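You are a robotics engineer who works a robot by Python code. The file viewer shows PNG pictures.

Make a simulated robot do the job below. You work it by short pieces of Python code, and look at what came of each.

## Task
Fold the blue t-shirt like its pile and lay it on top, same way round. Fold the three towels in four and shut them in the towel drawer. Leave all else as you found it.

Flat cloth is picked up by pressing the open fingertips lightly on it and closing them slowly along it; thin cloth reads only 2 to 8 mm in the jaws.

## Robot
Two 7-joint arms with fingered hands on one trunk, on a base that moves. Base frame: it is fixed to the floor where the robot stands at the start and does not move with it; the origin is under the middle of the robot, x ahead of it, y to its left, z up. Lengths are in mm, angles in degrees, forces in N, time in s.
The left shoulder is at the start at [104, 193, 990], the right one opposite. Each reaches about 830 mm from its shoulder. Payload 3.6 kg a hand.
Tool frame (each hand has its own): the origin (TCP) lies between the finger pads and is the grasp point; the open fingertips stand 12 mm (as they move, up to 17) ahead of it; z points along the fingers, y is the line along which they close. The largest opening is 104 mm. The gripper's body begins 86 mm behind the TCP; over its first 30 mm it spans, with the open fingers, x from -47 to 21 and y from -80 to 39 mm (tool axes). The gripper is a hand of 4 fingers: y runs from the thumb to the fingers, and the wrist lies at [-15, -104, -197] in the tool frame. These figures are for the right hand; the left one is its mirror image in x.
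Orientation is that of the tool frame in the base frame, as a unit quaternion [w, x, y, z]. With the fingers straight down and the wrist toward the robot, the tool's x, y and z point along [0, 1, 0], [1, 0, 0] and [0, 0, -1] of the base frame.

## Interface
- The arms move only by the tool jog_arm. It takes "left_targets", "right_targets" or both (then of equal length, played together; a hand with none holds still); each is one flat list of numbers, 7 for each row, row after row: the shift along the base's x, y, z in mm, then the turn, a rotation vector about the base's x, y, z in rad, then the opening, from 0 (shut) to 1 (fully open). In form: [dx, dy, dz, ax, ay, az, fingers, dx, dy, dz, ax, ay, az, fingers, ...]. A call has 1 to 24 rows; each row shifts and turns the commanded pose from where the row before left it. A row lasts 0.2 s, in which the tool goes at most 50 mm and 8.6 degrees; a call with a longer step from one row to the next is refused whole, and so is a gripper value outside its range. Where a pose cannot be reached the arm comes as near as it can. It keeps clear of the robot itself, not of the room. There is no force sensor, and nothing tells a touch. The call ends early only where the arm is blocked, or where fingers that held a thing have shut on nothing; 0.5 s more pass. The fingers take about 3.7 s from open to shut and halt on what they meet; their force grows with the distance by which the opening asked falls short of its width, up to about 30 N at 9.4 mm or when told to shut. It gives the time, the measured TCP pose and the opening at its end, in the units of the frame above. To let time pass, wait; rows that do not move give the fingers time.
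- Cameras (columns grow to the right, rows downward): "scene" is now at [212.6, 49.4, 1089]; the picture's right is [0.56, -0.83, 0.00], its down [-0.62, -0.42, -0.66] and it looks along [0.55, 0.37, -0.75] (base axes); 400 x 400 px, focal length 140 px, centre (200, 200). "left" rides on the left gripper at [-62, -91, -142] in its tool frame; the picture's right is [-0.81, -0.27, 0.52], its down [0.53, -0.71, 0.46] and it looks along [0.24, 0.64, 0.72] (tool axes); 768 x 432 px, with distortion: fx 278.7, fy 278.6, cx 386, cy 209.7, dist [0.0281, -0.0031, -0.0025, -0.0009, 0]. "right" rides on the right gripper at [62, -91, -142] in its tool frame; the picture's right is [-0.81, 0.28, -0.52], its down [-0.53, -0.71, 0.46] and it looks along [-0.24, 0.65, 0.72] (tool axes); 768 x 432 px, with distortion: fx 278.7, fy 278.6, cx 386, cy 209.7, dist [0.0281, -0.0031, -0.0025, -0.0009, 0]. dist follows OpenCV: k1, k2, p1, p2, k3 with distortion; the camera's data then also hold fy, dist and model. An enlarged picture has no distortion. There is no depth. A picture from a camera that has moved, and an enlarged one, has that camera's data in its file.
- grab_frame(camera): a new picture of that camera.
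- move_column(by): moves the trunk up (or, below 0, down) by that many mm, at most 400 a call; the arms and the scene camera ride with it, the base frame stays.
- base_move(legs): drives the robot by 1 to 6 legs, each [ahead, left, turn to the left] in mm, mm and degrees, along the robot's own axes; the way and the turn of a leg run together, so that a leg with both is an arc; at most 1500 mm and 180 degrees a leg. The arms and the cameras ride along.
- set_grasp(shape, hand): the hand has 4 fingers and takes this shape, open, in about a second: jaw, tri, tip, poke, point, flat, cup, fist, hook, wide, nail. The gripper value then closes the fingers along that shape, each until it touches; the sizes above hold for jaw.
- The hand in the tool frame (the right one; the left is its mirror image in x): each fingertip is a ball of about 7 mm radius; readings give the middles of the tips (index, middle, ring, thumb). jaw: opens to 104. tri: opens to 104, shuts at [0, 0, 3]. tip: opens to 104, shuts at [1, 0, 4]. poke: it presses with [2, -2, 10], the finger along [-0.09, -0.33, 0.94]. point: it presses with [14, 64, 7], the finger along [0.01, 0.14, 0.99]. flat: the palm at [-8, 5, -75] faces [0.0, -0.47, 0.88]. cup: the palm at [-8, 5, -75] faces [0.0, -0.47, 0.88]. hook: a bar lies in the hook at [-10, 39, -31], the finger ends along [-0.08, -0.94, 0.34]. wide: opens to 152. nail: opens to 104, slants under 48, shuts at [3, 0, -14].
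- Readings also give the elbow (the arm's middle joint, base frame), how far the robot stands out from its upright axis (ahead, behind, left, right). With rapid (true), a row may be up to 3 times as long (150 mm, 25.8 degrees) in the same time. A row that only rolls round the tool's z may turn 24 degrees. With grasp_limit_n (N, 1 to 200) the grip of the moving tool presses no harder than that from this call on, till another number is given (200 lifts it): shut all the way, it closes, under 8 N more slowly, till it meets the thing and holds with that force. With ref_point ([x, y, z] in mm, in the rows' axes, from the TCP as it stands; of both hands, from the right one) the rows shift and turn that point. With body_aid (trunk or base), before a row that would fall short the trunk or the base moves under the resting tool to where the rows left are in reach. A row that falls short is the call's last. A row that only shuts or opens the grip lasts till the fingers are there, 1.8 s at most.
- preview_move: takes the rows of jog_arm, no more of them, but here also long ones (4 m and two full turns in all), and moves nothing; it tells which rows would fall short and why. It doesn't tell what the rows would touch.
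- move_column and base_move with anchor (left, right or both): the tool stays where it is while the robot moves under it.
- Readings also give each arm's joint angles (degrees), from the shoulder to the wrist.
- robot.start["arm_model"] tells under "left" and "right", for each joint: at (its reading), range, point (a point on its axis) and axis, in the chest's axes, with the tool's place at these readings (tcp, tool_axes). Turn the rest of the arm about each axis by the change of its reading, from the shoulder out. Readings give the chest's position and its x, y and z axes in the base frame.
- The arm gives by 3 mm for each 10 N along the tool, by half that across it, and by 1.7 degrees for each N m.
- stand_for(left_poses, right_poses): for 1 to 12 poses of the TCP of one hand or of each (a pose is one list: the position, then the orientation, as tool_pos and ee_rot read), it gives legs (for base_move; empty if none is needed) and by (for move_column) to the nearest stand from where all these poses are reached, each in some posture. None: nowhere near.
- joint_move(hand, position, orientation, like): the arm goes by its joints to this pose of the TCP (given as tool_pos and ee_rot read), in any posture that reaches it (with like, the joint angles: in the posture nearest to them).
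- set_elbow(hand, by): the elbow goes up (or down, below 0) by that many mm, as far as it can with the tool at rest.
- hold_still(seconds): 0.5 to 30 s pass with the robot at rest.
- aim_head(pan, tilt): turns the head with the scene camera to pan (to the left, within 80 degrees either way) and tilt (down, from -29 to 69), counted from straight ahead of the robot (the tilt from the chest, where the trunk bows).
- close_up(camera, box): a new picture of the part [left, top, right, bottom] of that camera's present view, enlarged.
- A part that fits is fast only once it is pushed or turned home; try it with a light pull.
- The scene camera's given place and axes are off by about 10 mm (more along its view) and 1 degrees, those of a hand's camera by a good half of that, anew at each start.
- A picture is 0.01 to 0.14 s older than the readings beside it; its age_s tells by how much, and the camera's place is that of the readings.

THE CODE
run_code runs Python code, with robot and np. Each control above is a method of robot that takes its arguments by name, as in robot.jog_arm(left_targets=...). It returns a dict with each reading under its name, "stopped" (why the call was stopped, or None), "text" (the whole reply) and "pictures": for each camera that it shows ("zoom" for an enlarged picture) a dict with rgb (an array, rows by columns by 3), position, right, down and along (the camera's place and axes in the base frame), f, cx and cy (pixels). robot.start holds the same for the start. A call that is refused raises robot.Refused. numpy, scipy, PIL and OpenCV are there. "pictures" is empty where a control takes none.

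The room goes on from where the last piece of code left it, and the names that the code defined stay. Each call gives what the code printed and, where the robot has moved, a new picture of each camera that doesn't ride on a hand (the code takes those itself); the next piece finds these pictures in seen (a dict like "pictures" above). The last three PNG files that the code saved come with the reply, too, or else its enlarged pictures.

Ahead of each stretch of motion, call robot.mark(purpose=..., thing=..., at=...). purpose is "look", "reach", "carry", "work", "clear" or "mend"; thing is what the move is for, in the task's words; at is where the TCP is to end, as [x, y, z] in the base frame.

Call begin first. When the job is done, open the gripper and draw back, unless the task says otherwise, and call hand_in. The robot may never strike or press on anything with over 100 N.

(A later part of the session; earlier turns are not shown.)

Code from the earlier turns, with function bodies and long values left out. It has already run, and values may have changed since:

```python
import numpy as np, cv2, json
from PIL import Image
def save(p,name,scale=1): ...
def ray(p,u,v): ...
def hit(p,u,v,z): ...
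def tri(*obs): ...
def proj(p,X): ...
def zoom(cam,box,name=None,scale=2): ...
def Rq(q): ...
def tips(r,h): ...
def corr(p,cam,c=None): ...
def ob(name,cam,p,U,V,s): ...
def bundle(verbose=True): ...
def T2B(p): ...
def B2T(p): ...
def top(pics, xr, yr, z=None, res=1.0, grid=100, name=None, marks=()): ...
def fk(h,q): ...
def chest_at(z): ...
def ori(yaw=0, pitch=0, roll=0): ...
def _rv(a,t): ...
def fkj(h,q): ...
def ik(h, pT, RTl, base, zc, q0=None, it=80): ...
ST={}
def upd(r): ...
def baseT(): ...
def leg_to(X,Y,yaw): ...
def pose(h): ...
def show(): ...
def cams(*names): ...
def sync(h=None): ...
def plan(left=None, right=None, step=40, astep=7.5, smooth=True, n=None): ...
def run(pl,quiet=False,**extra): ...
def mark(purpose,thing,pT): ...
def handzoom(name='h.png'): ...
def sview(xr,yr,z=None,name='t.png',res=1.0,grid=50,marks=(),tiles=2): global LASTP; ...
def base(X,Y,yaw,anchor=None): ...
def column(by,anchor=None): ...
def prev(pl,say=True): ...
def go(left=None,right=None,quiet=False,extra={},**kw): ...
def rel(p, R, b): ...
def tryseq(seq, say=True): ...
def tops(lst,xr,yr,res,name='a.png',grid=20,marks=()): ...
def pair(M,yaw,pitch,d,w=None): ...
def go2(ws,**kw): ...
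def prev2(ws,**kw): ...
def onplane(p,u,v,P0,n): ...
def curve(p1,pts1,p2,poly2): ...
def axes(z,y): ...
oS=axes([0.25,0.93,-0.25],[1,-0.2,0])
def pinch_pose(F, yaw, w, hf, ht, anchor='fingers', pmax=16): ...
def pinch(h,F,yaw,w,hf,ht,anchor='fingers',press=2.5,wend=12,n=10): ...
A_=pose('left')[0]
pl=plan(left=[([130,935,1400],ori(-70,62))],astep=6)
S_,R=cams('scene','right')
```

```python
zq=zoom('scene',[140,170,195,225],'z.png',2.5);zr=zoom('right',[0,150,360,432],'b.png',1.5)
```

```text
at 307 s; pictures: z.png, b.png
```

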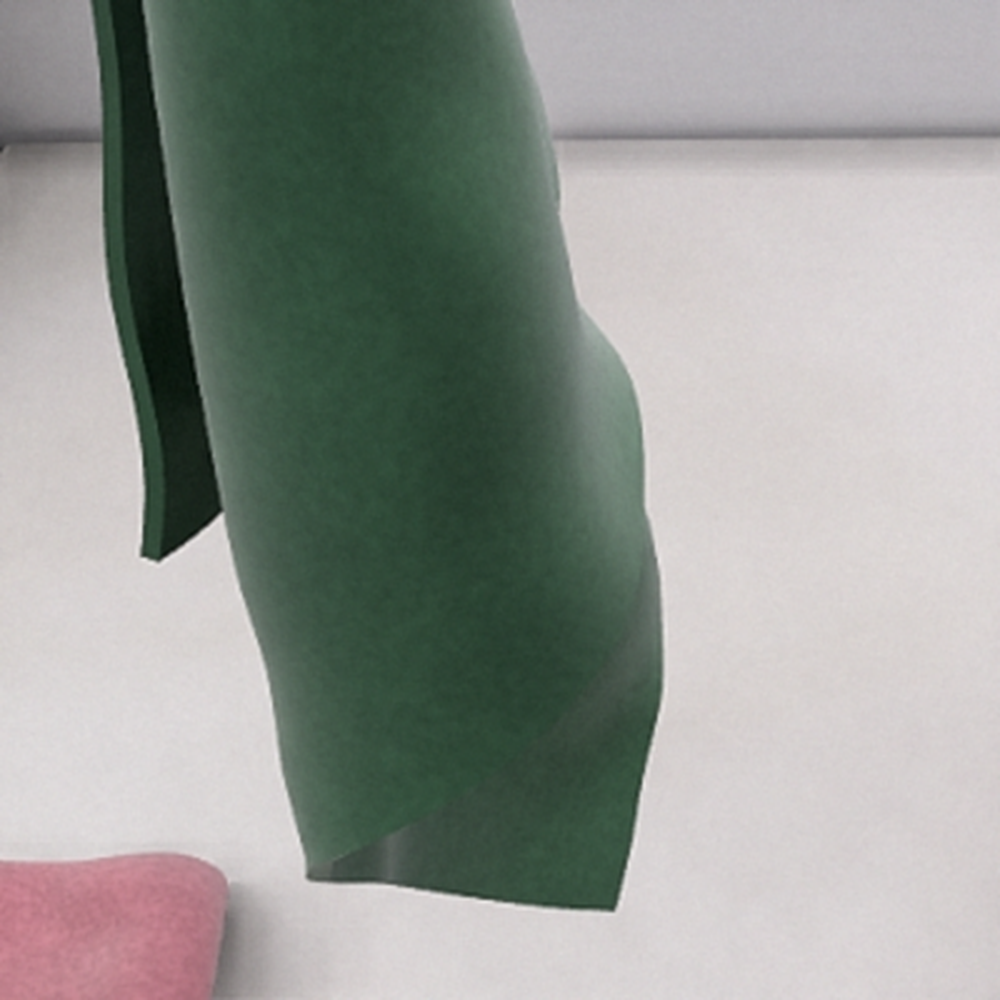

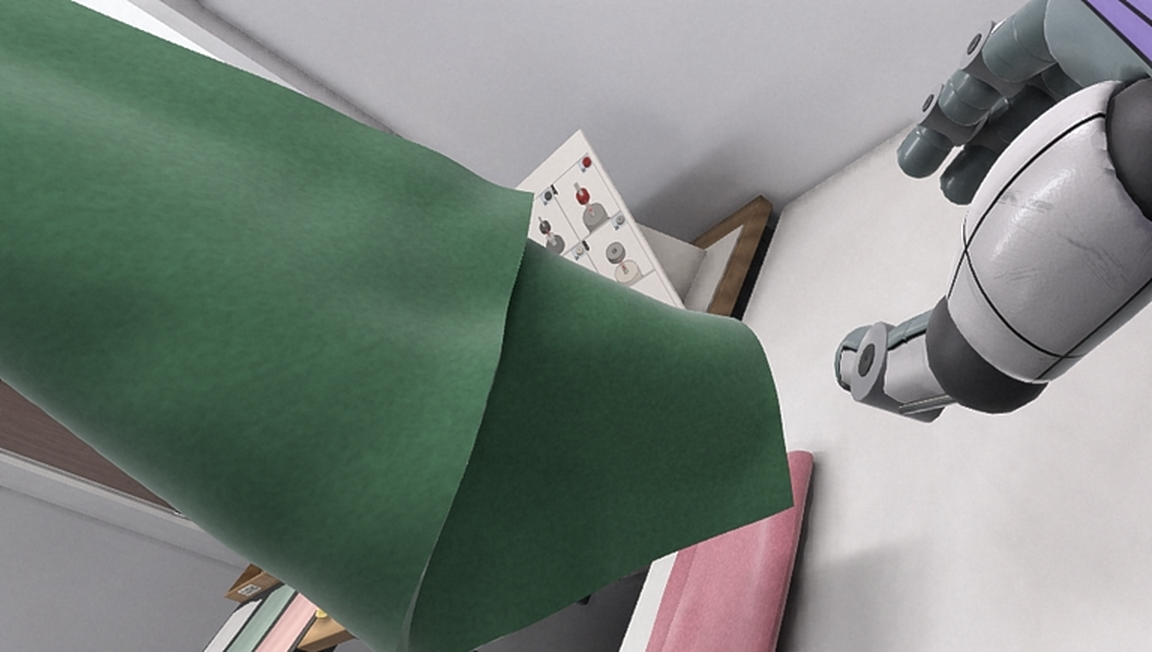

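```python
c=corr(zq,'scene');Rc=corr(zr,'right');A_=pose('left')[0]
X,e=tri((c,616/2.5,910/2.5),(Rc,793/1.5,506/1.5));print('C',B2T(X).round(),e,np.linalg.norm(B2T(X)-A_))
o,d=ray(Rc,533/1.5,193/1.5)
for t in range(240,420,20): X=o+d*t;print(B2T(X).round(),(proj(c,X)[0]*2.5).round(),round(np.linalg.norm(B2T(X)-A_)))
print(curve(Rc,[(u/1.5,v/1.5) for u,v in[(521,265),(500,355),(470,460),(430,560)]],c,np.array([(640,410),(643,510),(652,560),(610,660),(530,750),(410,822),(330,862)])/2.5))
```

```text
C [143. 897. 953.] [0.9, 0.9] 448.7932820352817
[ 134.  789. 1163.] [1038.  189.] 278
[ 146.  806. 1162.] [955. 163.] 271
[ 158.  822. 1160.] [876. 139.] 266
[ 169.  838. 1159.] [800. 115.] 263
[ 181.  854. 1158.] [727.  92.] 260
[ 193.  870. 1156.] [657.  70.] 260
[ 204.  887. 1155.] [589.  48.] 260
[ 216.  903. 1153.] [524.  28.] 263
[ 228.  919. 1152.] [461.   8.] 267
[[ 142.  865. 1129.]
 [ 121.  867. 1126.]
 [  87.  862. 1118.]
 [  60.  866. 1110.]]
at 307 s; pictures: none, as the robot has not moved
```

```python
zq=zoom('scene',[135,150,205,220]);zr=zoom('right',[0,150,360,432],'b.png',1.5)
c=corr(zq,'scene');Rc=corr(zr,'right')
def epi(p1,pts,p2,img,s,ts=range(200,420,20)):
    im=np.array(Image.fromarray(img).resize((int(img.shape[1]*s),int(img.shape[0]*s)),Image.LANCZOS));im=(255*(im/255.)**0.7).astype(np.uint8)
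    for u,v in pts:
        o,d=ray(p1,u,v)
        for t in ts:
            q=(proj(p2,o+d*t)[0]*s).astype(int);cv2.circle(im,tuple(int(a) for a in q),2,(255,0,0),-1);cv2.putText(im,str(t),(int(q[0])-10,int(q[1])-5),0,0.35,(255,255,0),1)
    return im
pts=[(u/1.5,v/1.5) for u,v in[(533,193),(500,355),(470,460),(430,560),(400,135)]]
save(epi(Rc,pts,c,zq['rgb'],2.5),'z.png')
```

```text
at 307 s; pictures: b.png, z.png
```

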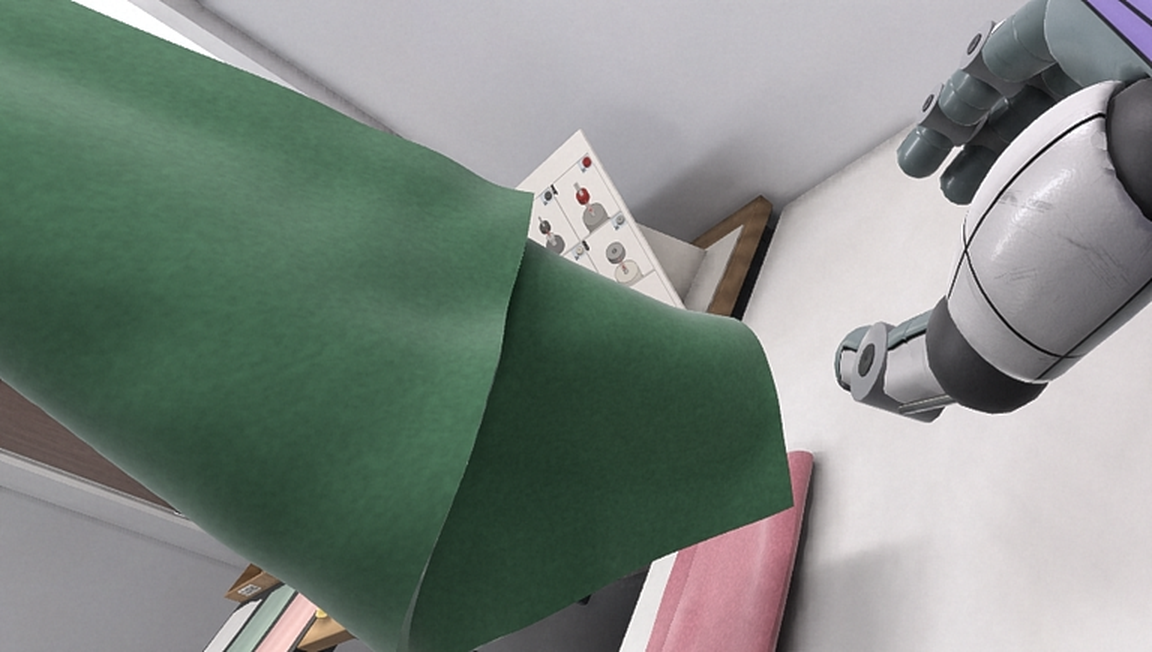

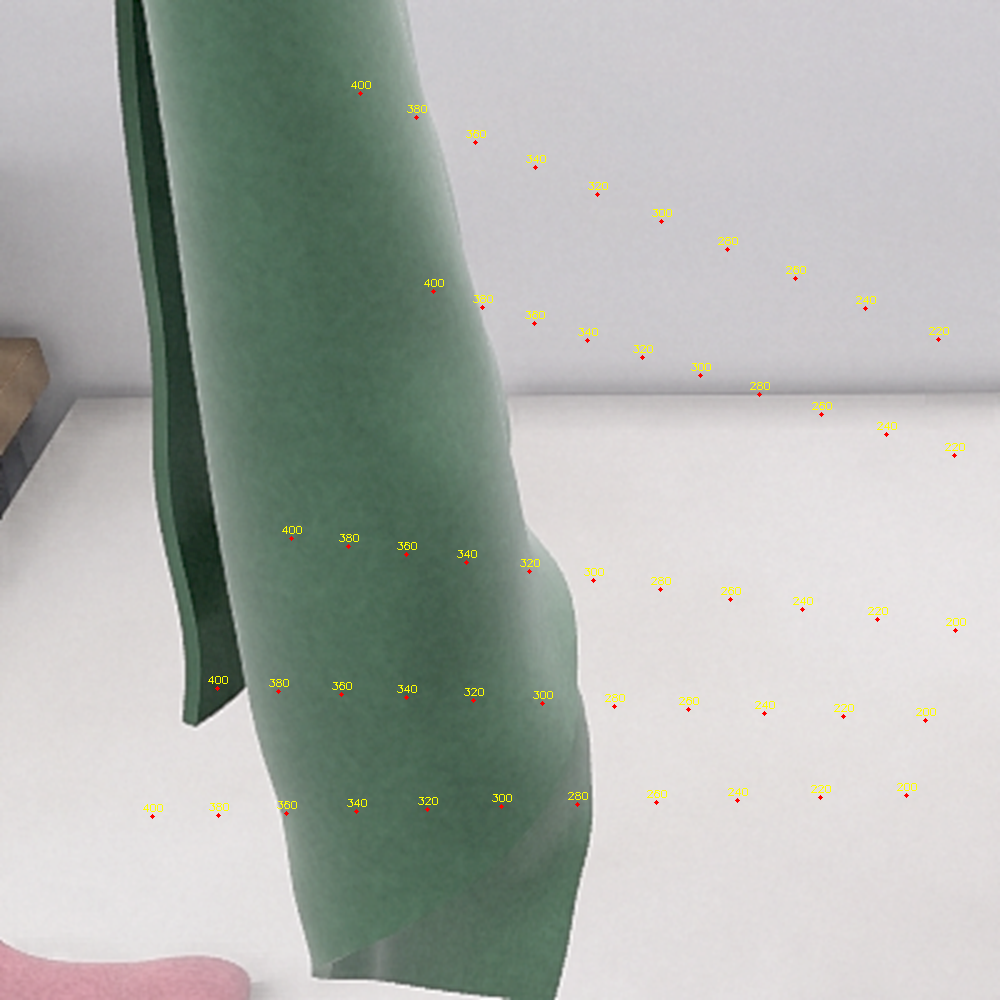

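```python
oG=axes([-0.8,0.58,-0.1],[0.58,0.8,0]);b=baseT()
for yw,pt,X in[(-115,55,20),(-120,45,10),(-110,60,20)]:
    print(ik('left',[X,930,1400],ori(yw,pt),b,1308,ST['left_joint angles']))
    prev(plan(left=[([X,930,1400],ori(yw,pt))],astep=5))
print(ik('right',[100,835,1175],oG,b,1308,ST['right_joint angles']))
prev(plan(right=[([130,770,1150],axes([-0.4,0.9,-0.15],[0.9,0.4,0]),40),([100,835,1175],oG,40),([45,853,1175],oG,40)]))
```

```text
(0.0, array([  81.,   24.,  -11.,   65.,  136., -107.,  -41.]), array([ -94., 1108., 1242.]))
10 rows every row is in reach
(0.0, array([  89.,   27.,  -22.,   62.,  140., -112.,  -45.]), array([ -93., 1117., 1280.]))
11 rows every row is in reach
(0.0, array([  75.,   23.,   -4.,   72.,  133., -101.,  -38.]), array([-102., 1106., 1213.]))
9 rows every row is in reach
(0.0, array([  92.,   13., -106.,   35.,    8.,   84.,  160.]), array([ -70.,  559., 1256.]))
11 rows every row is in reach
at 307 s; pictures: scene
```

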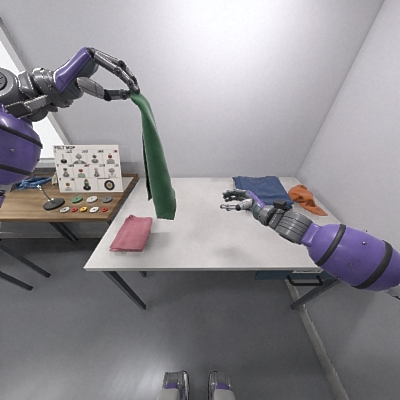

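```python
go(left=[([20,930,1400],ori(-115,60))],astep=4.5,step=20)
upd(robot.set_elbow(hand='right',by=-120));show()
mark('reach','green towel',[150,780,1160])
go(right=[([150,780,1160],axes([-0.5,0.85,-0.12],[0.85,0.5,0]),40)],step=30)
zq=zoom('scene',[120,110,250,260],'z.png',2.5);R=cams('right')[0];save(R,'b.png',1.5);show()
```

```text
left [  20.8  930.3 1400.5] err [0.8 0.3 0.5] w 0.8 tipz [5.2, 4.3, -0.2, 0.1] q [ 81.  32. -24.  67. 150. -99. -49.]
left [  21.4  929.9 1399.8] y [-0.21 -0.45  0.87] z [-0.37 -0.78 -0.5 ] w 0.8 q [ 81.  32. -24.  67. 150. -99. -49.] el [-108. 1139. 1244.]
right [ 113.1  690.6 1090.2] y [ 0.97 -0.26  0.02] z [ 0.25  0.94 -0.25] w 49.2 q [ 18.  28.  -9. 111.  62. -38.  52.] el [-305.  456. 1036.]
base [-3.884e+02  7.945e+02 -1.000e-01] chest z 1308.2 t 311.5
right [ 151.1  780.  1159.8] err [ 1.1 -0.  -0.2] w 40.5 tipz [3.6, 4.2, 0.3, 3.4] q [ 60.  15. -21.  57. 107. -77.  10.]
left [  21.4  930.  1399.7] y [-0.21 -0.45  0.87] z [-0.37 -0.78 -0.5 ] w 0.8 q [ 81.  32. -24.  67. 150. -99. -49.] el [-108. 1139. 1244.]
right [ 151.1  780.  1159.8] y [0.86 0.51 0.  ] z [-0.51  0.85 -0.12] w 40.5 q [ 60.  15. -21.  57. 107. -77.  10.] el [-124.  529. 1132.]
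base [-3.884e+02  7.945e+02 -1.000e-01] chest z 1308.2 t 313.9
at 315 s; pictures: scene, z.png, b.png
```

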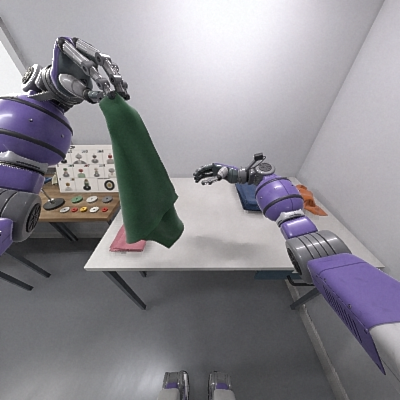

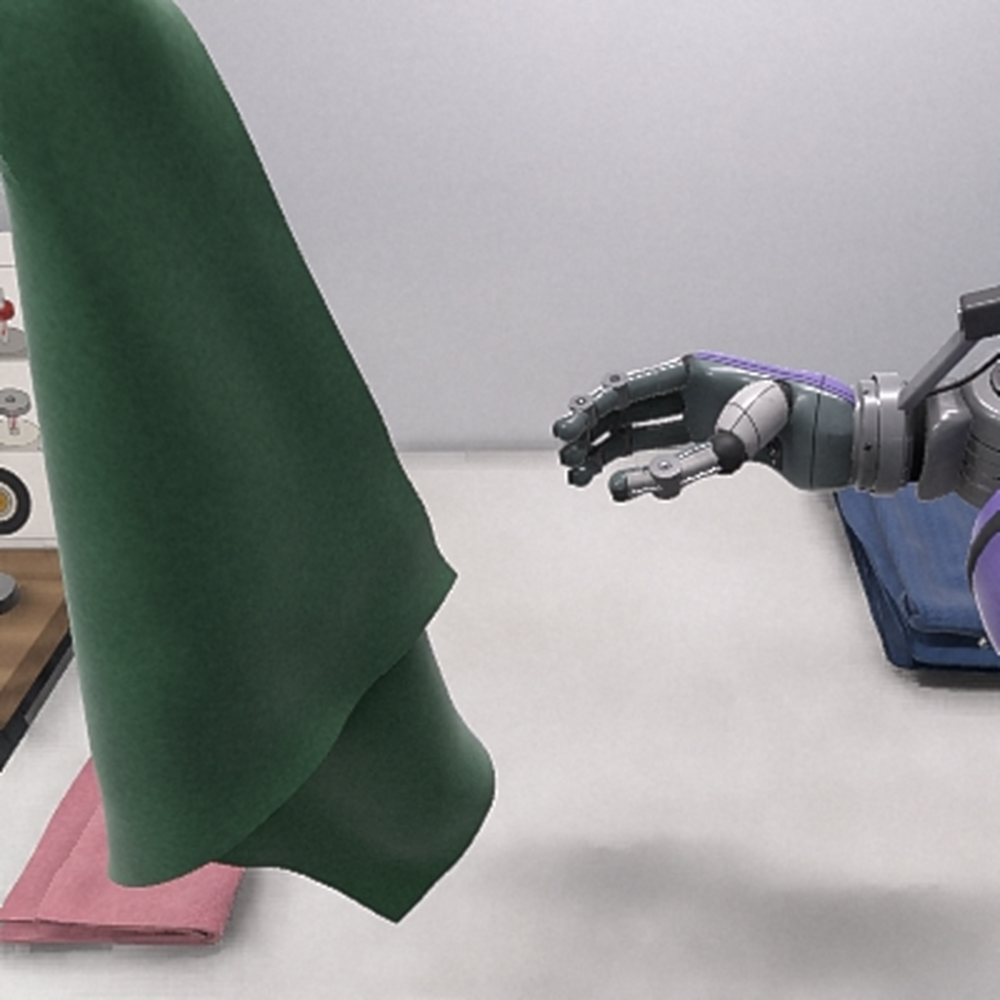

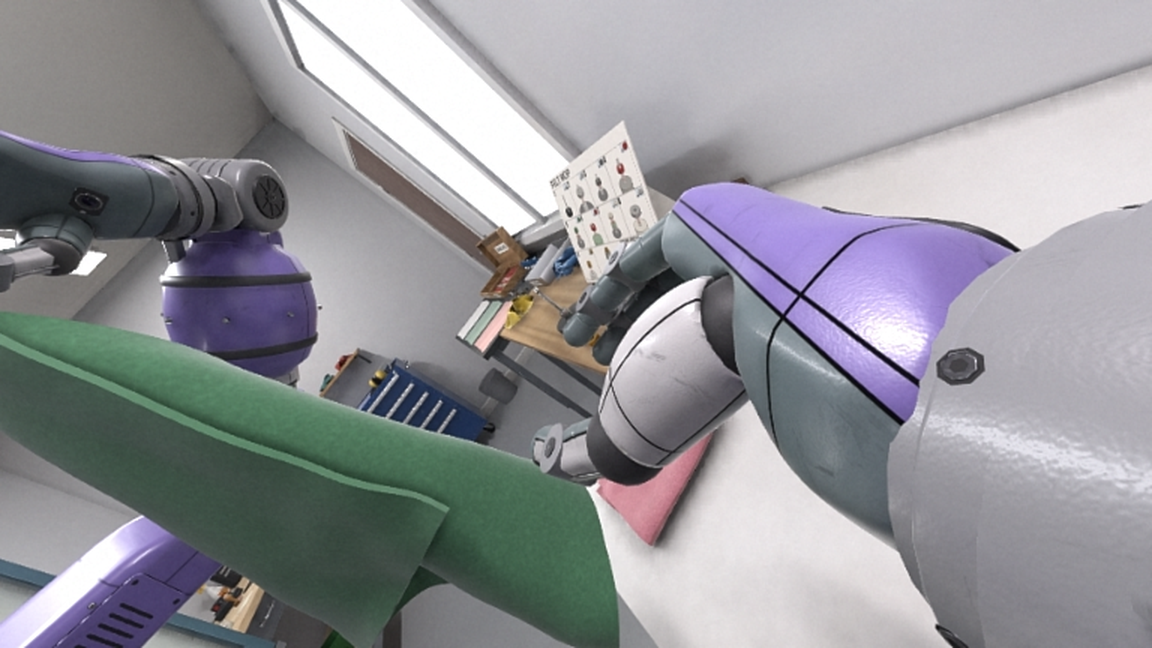

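```python
zq=zoom('scene',[120,110,250,260],'z.png',2.5);R=cams('right')[0];save(R,'b.png',1.5)
c=corr(zq,'scene');Rc=corr(R,'right')
X,e=tri((c,458/2.5,574/2.5),(Rc,447/1.5,510/1.5));print(B2T(X).round(),e)
print(curve(Rc,[(u/1.5,v/1.5) for u,v in[(430,545),(418,568),(398,605),(385,630)]],c,np.array([(458,574),(425,627),(410,652),(355,708),(325,758),(280,810),(215,862)])/2.5))
print(curve(Rc,[(u/1.5,v/1.5) for u,v in[(410,494),(350,481),(300,464)]],c,np.array([(458,574),(440,550),(420,503),(380,415),(330,305)])/2.5))
```

```text
[  64.  846. 1151.] [0.7, 0.7]
[[  43.  854. 1145.]
 [  27.  861. 1141.]
 [  -6.  885. 1129.]
 [ -26.  893. 1123.]]
[[  61.  853. 1171.]
 [  53.  856. 1199.]
 [  49.  860. 1223.]]
at 315 s; pictures: z.png, b.png
```

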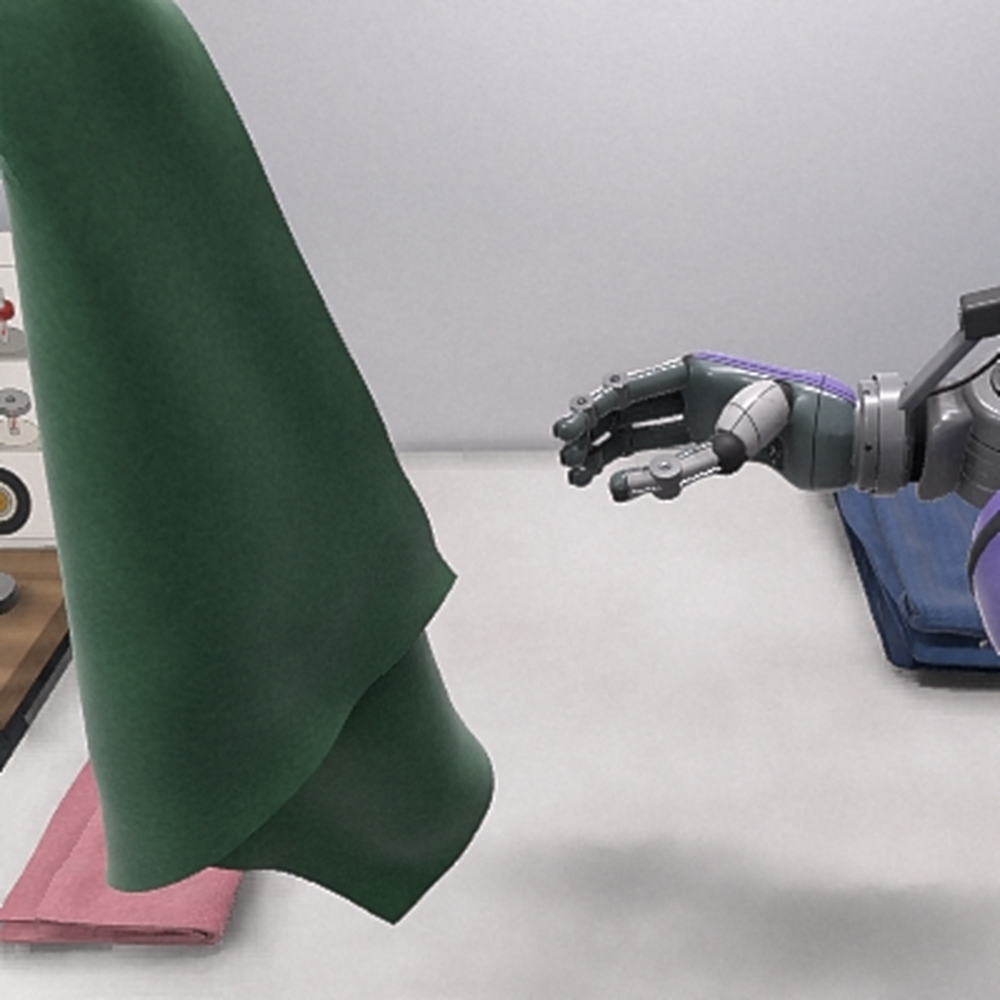

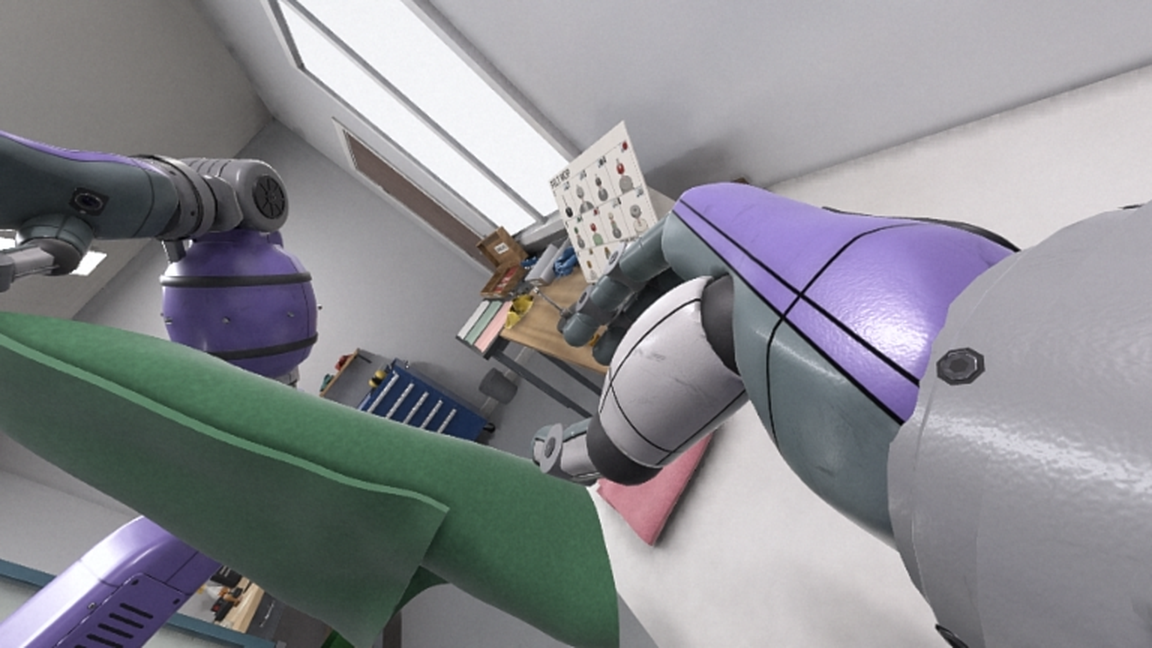

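```python
G=np.array([40,857,1168.]);ap=np.array([-0.87,0.43,-0.22]);oG=axes([-0.76,0.6,-0.22],[0.6,0.79,-0.05])
mark('reach','green towel',G)
go(right=[(G-ap*60,oG,32)],step=25)
R=cams('right')[0];save(R,'b.png',1.2)
go(right=[(G,oG,32)],step=18)
zoom('right',[250,130,500,380],'a.png',1.2);zq=zoom('scene',[140,150,230,240],'z.png',2)
```

```text
right [  93.2  831.1 1179.8] err [ 1.  -0.1 -1.4] w 32.0 tipz [3.8, 3.8, -0.6, 2.8] q [ 68.   9. -28.  52. 107. -91.   9.]
right [  40.4  856.6 1167.3] err [ 0.4 -0.4 -0.7] w 32.2 tipz [3.8, 3.8, -0.6, 3.5] q [ 57.  11. -28.  73. 105. -85.  18.]
at 319 s; pictures: scene, b.png, a.png, z.png
```

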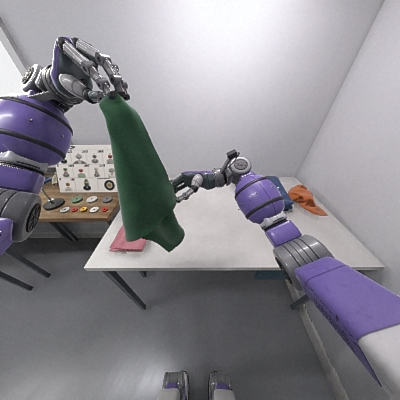

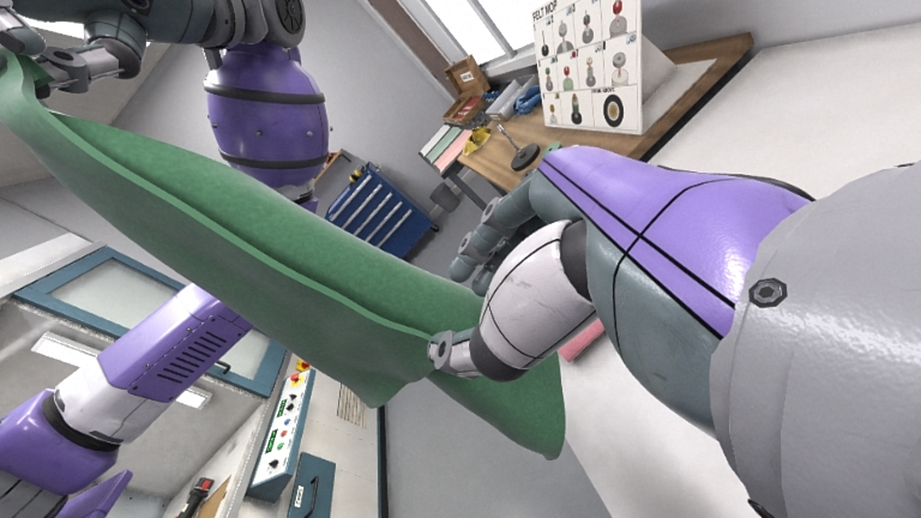

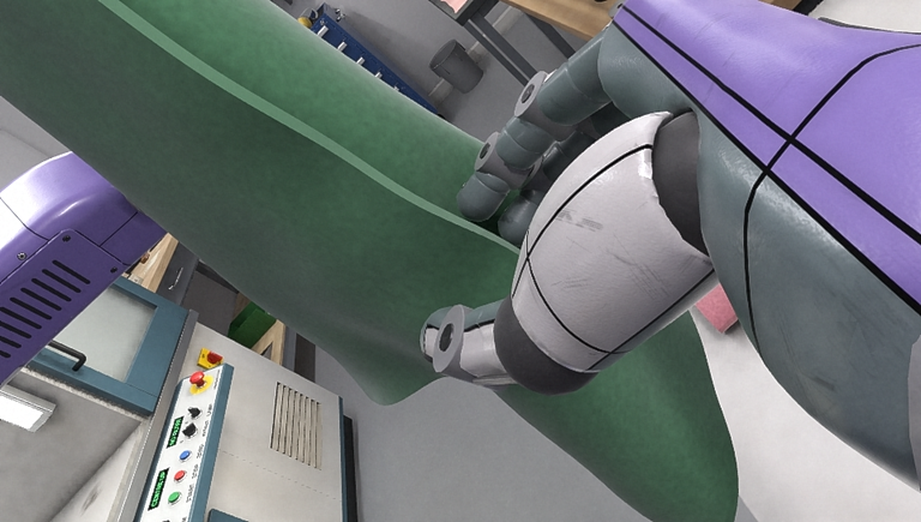

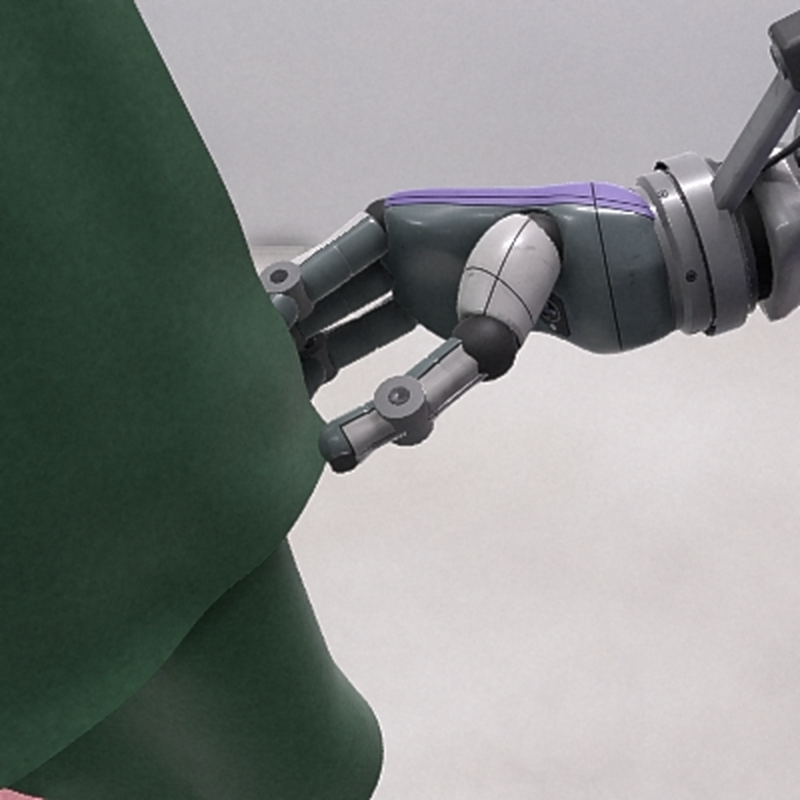

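```python
zr=zoom('right',[250,130,500,380],'a.png',1.2);zq=zoom('scene',[140,150,230,240],'z.png',2)
E=curve(corr(zr,'right'),[(u/1.2,v/1.2) for u,v in[(400,190),(460,222),(515,246)]],corr(zq,'scene'),np.array([(210,160),(240,235),(262,290),(295,345),(308,400),(328,440)])/2)
p,Rm=pose('right');print(E,((E-p)@Rm).round())
```

```text
[[  45.  858. 1202.]
 [  49.  855. 1183.]
 [  53.  855. 1165.]] [[ 33.   2. -10.]
 [ 14.   3. -11.]
 [ -4.   7. -10.]]
at 321 s; pictures: a.png, z.png
```

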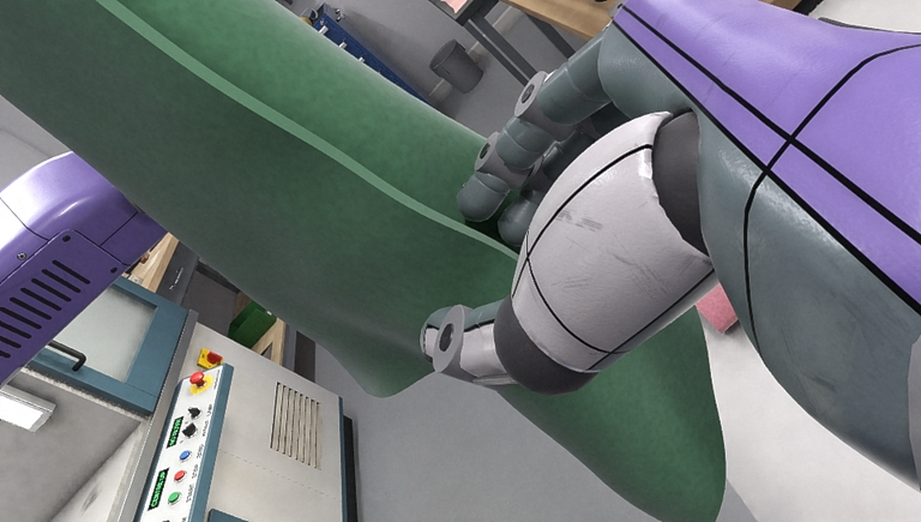

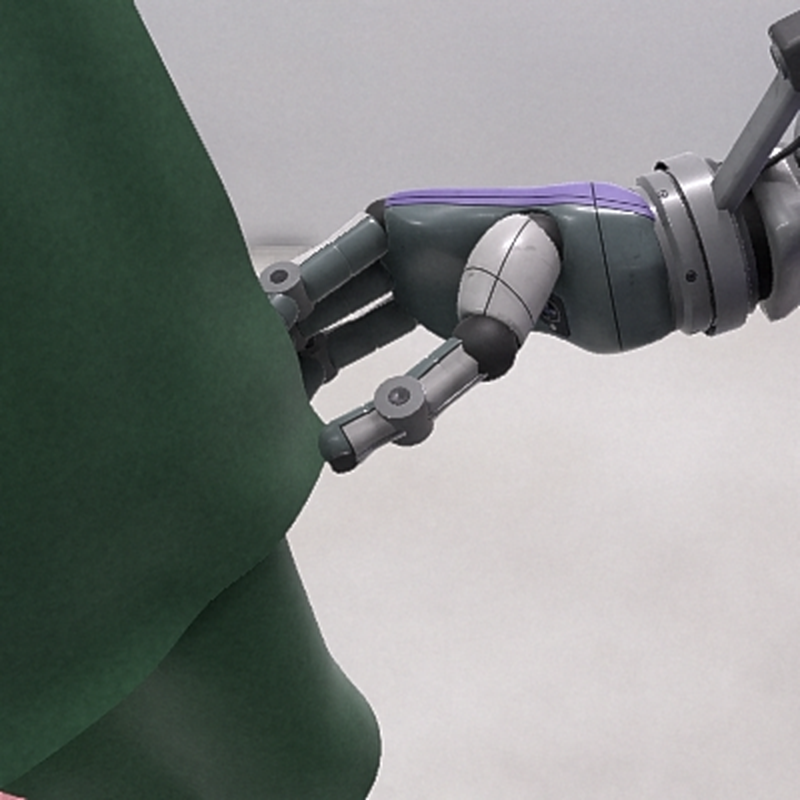

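```python
go(right=[(G+ap*5,oG,0)],n=7)
zoom('right',[250,130,500,380],'a.png',1.2)
mark('work','green towel',[120,722,1310])
go(left=[([65,940,1375],ori(-70,55)),([105,950,1335],ori(-30,47)),([120,958,1310],ori(0,40))],
   right=[([80,810,1200],axes([-0.3,0.9,-0.35],[0.92,0.35,0.1])),([112,755,1262],axes([0.28,0.6,-0.72],[0.9,-0.03,0.38])),([120,722,1310],ori(0,40))],step=28,astep=7)
zq=zoom('scene',[100,70,300,270],'z.png',2.5)
L,R=cams('left','right');save(np.vstack([L['rgb'],R['rgb']]),'b.png',1.5)
```

```text
right [  36.8  858.7 1166. ] err [ 1.1 -0.5 -0.9] w 5.5 tipz [3.0, 2.2, 0.5, -1.0] q [ 56.  11. -28.  74. 105. -84.  18.]
left [ 120.7  956.4 1310.3] err [ 0.7 -1.6  0.3] w 0.5 tipz [4.0, 5.8, -0.2, 0.7] q [ 75.  47. -41. 131.  24. -89.  55.]
right [ 120.8  722.5 1308.8] err [ 0.8  0.5 -1.2] w 0.5 tipz [3.8, 2.5, -0.3, -0.5] q [  80.   29.  -50.  127.   13. -100.   57.]
at 331 s; pictures: scene, a.png, z.png, b.png
```

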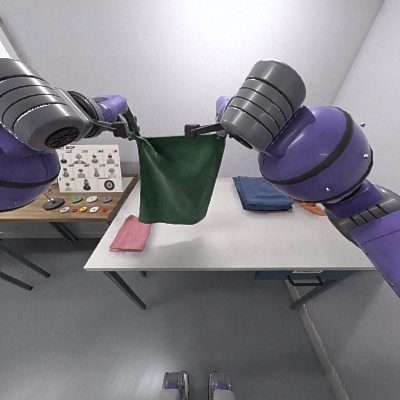

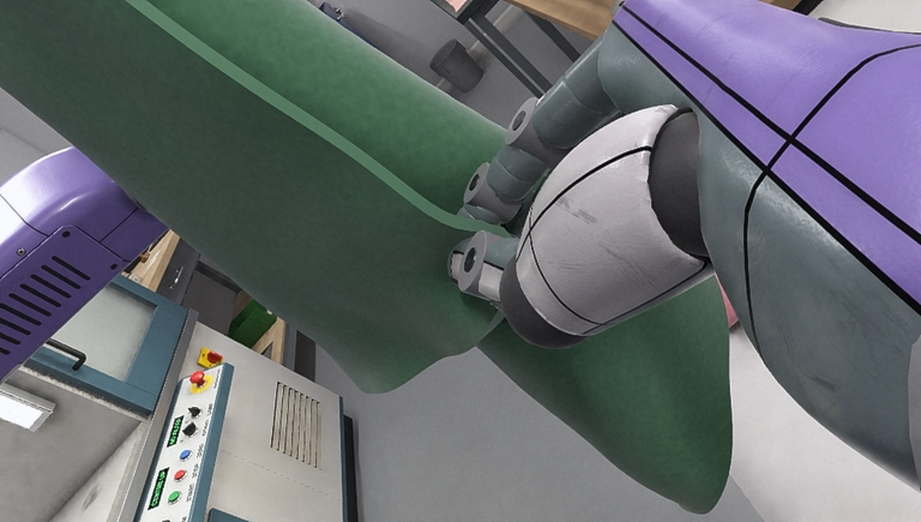

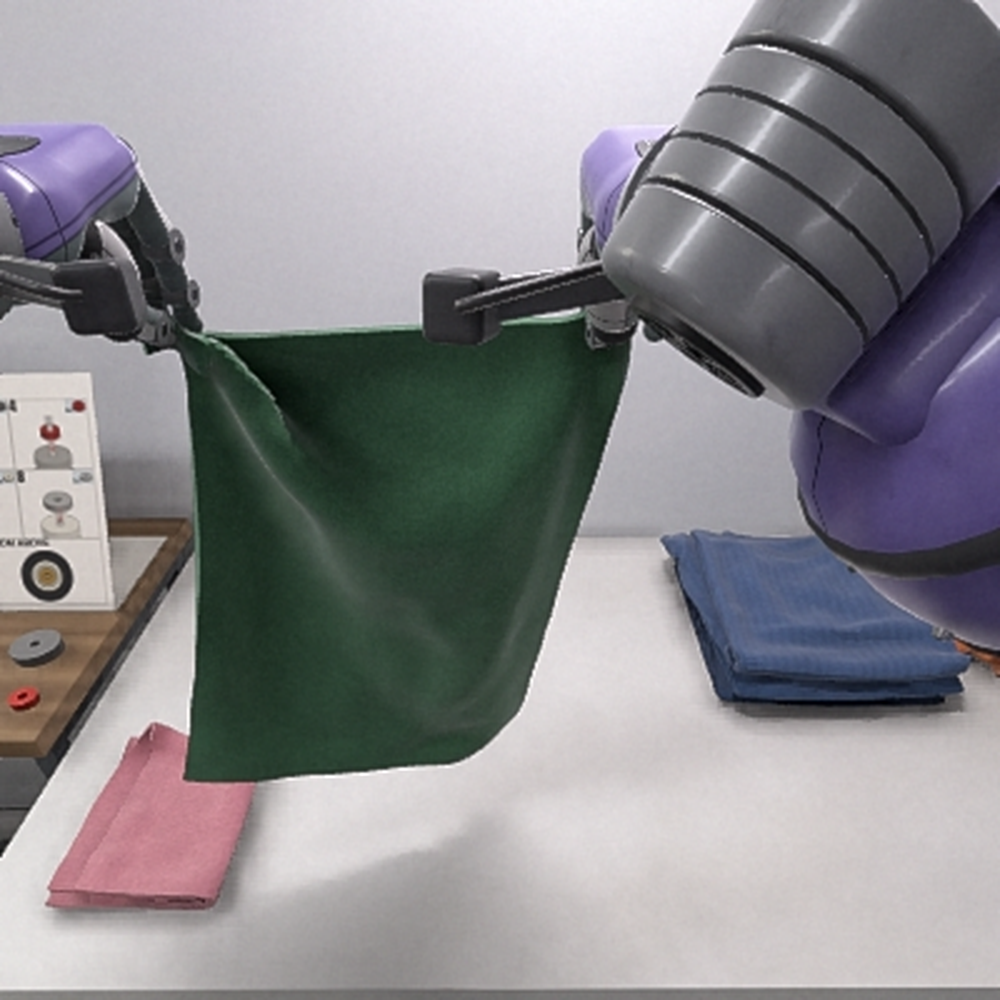

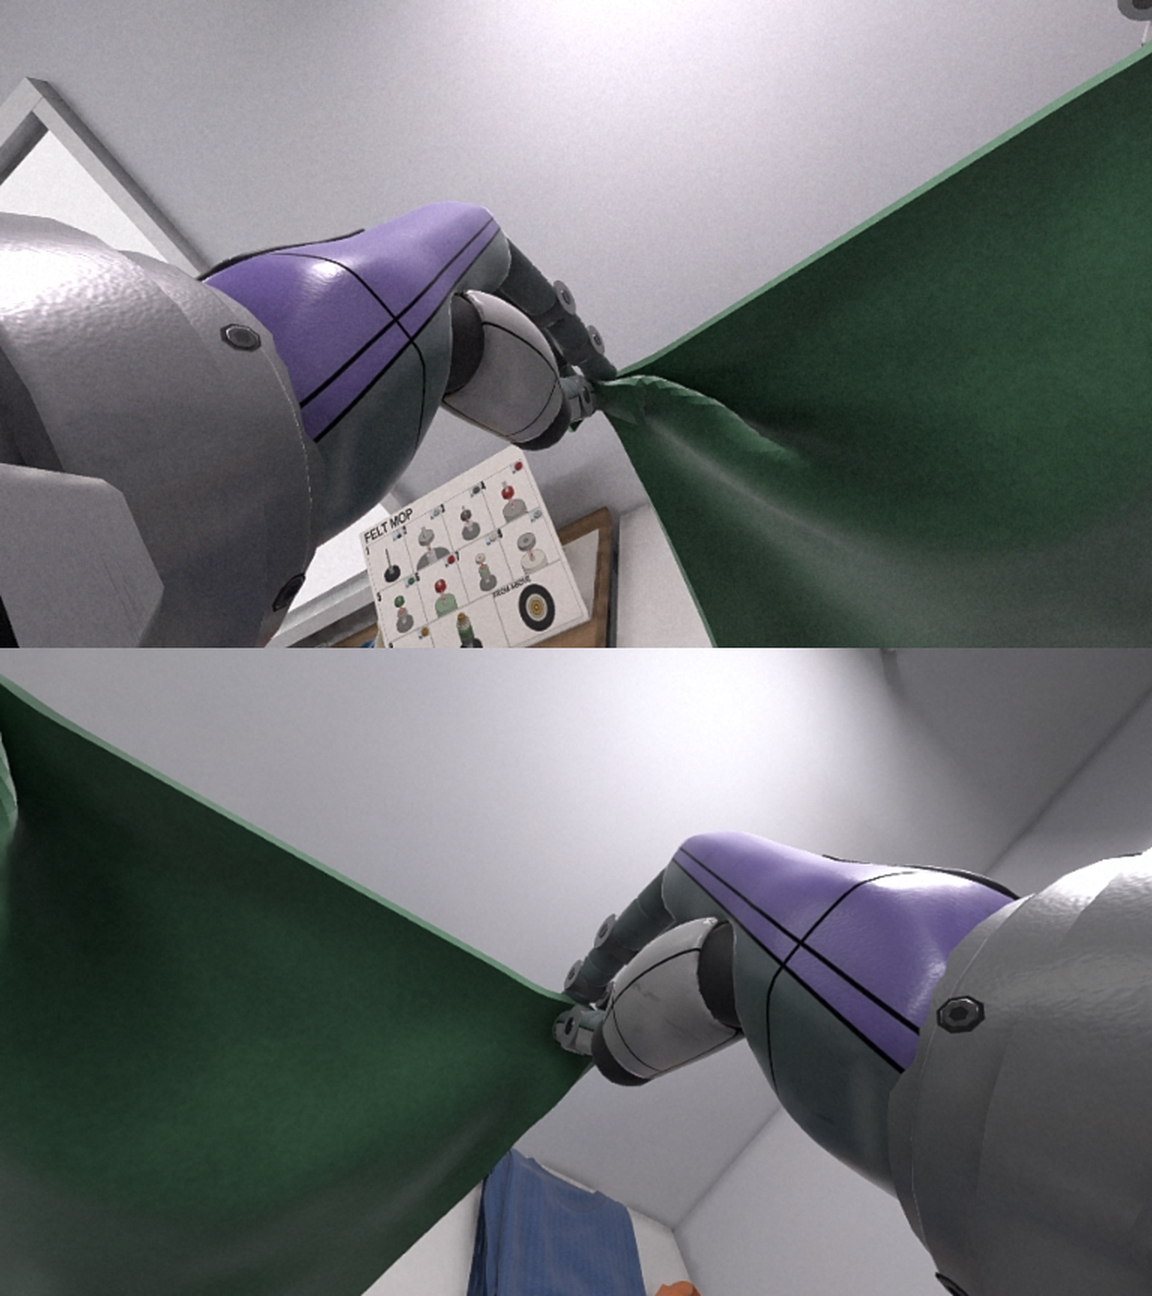

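```python
zq=zoom('scene',[100,70,300,270],'z.png',2.5);zoom('left',[330,200,560,360],'a.png',1.5);zoom('scene',[120,120,180,180],'b.png',2.5)
c=corr(zq,'scene')
for X in(110,130,150):
    print(X,[tuple(int(v) for v in onplane(c,q[0]/2.5,q[1]/2.5,[X,0,0],np.array([1,0,0]))[1:].round()) for q in[(185,780),(455,763),(522,712)]])
```

```text
110 [(1051, 951), (818, 973), (763, 1033)]
130 [(1065, 926), (820, 949), (762, 1013)]
150 [(1079, 902), (822, 926), (762, 993)]
at 335 s; pictures: z.png, a.png, b.png
```

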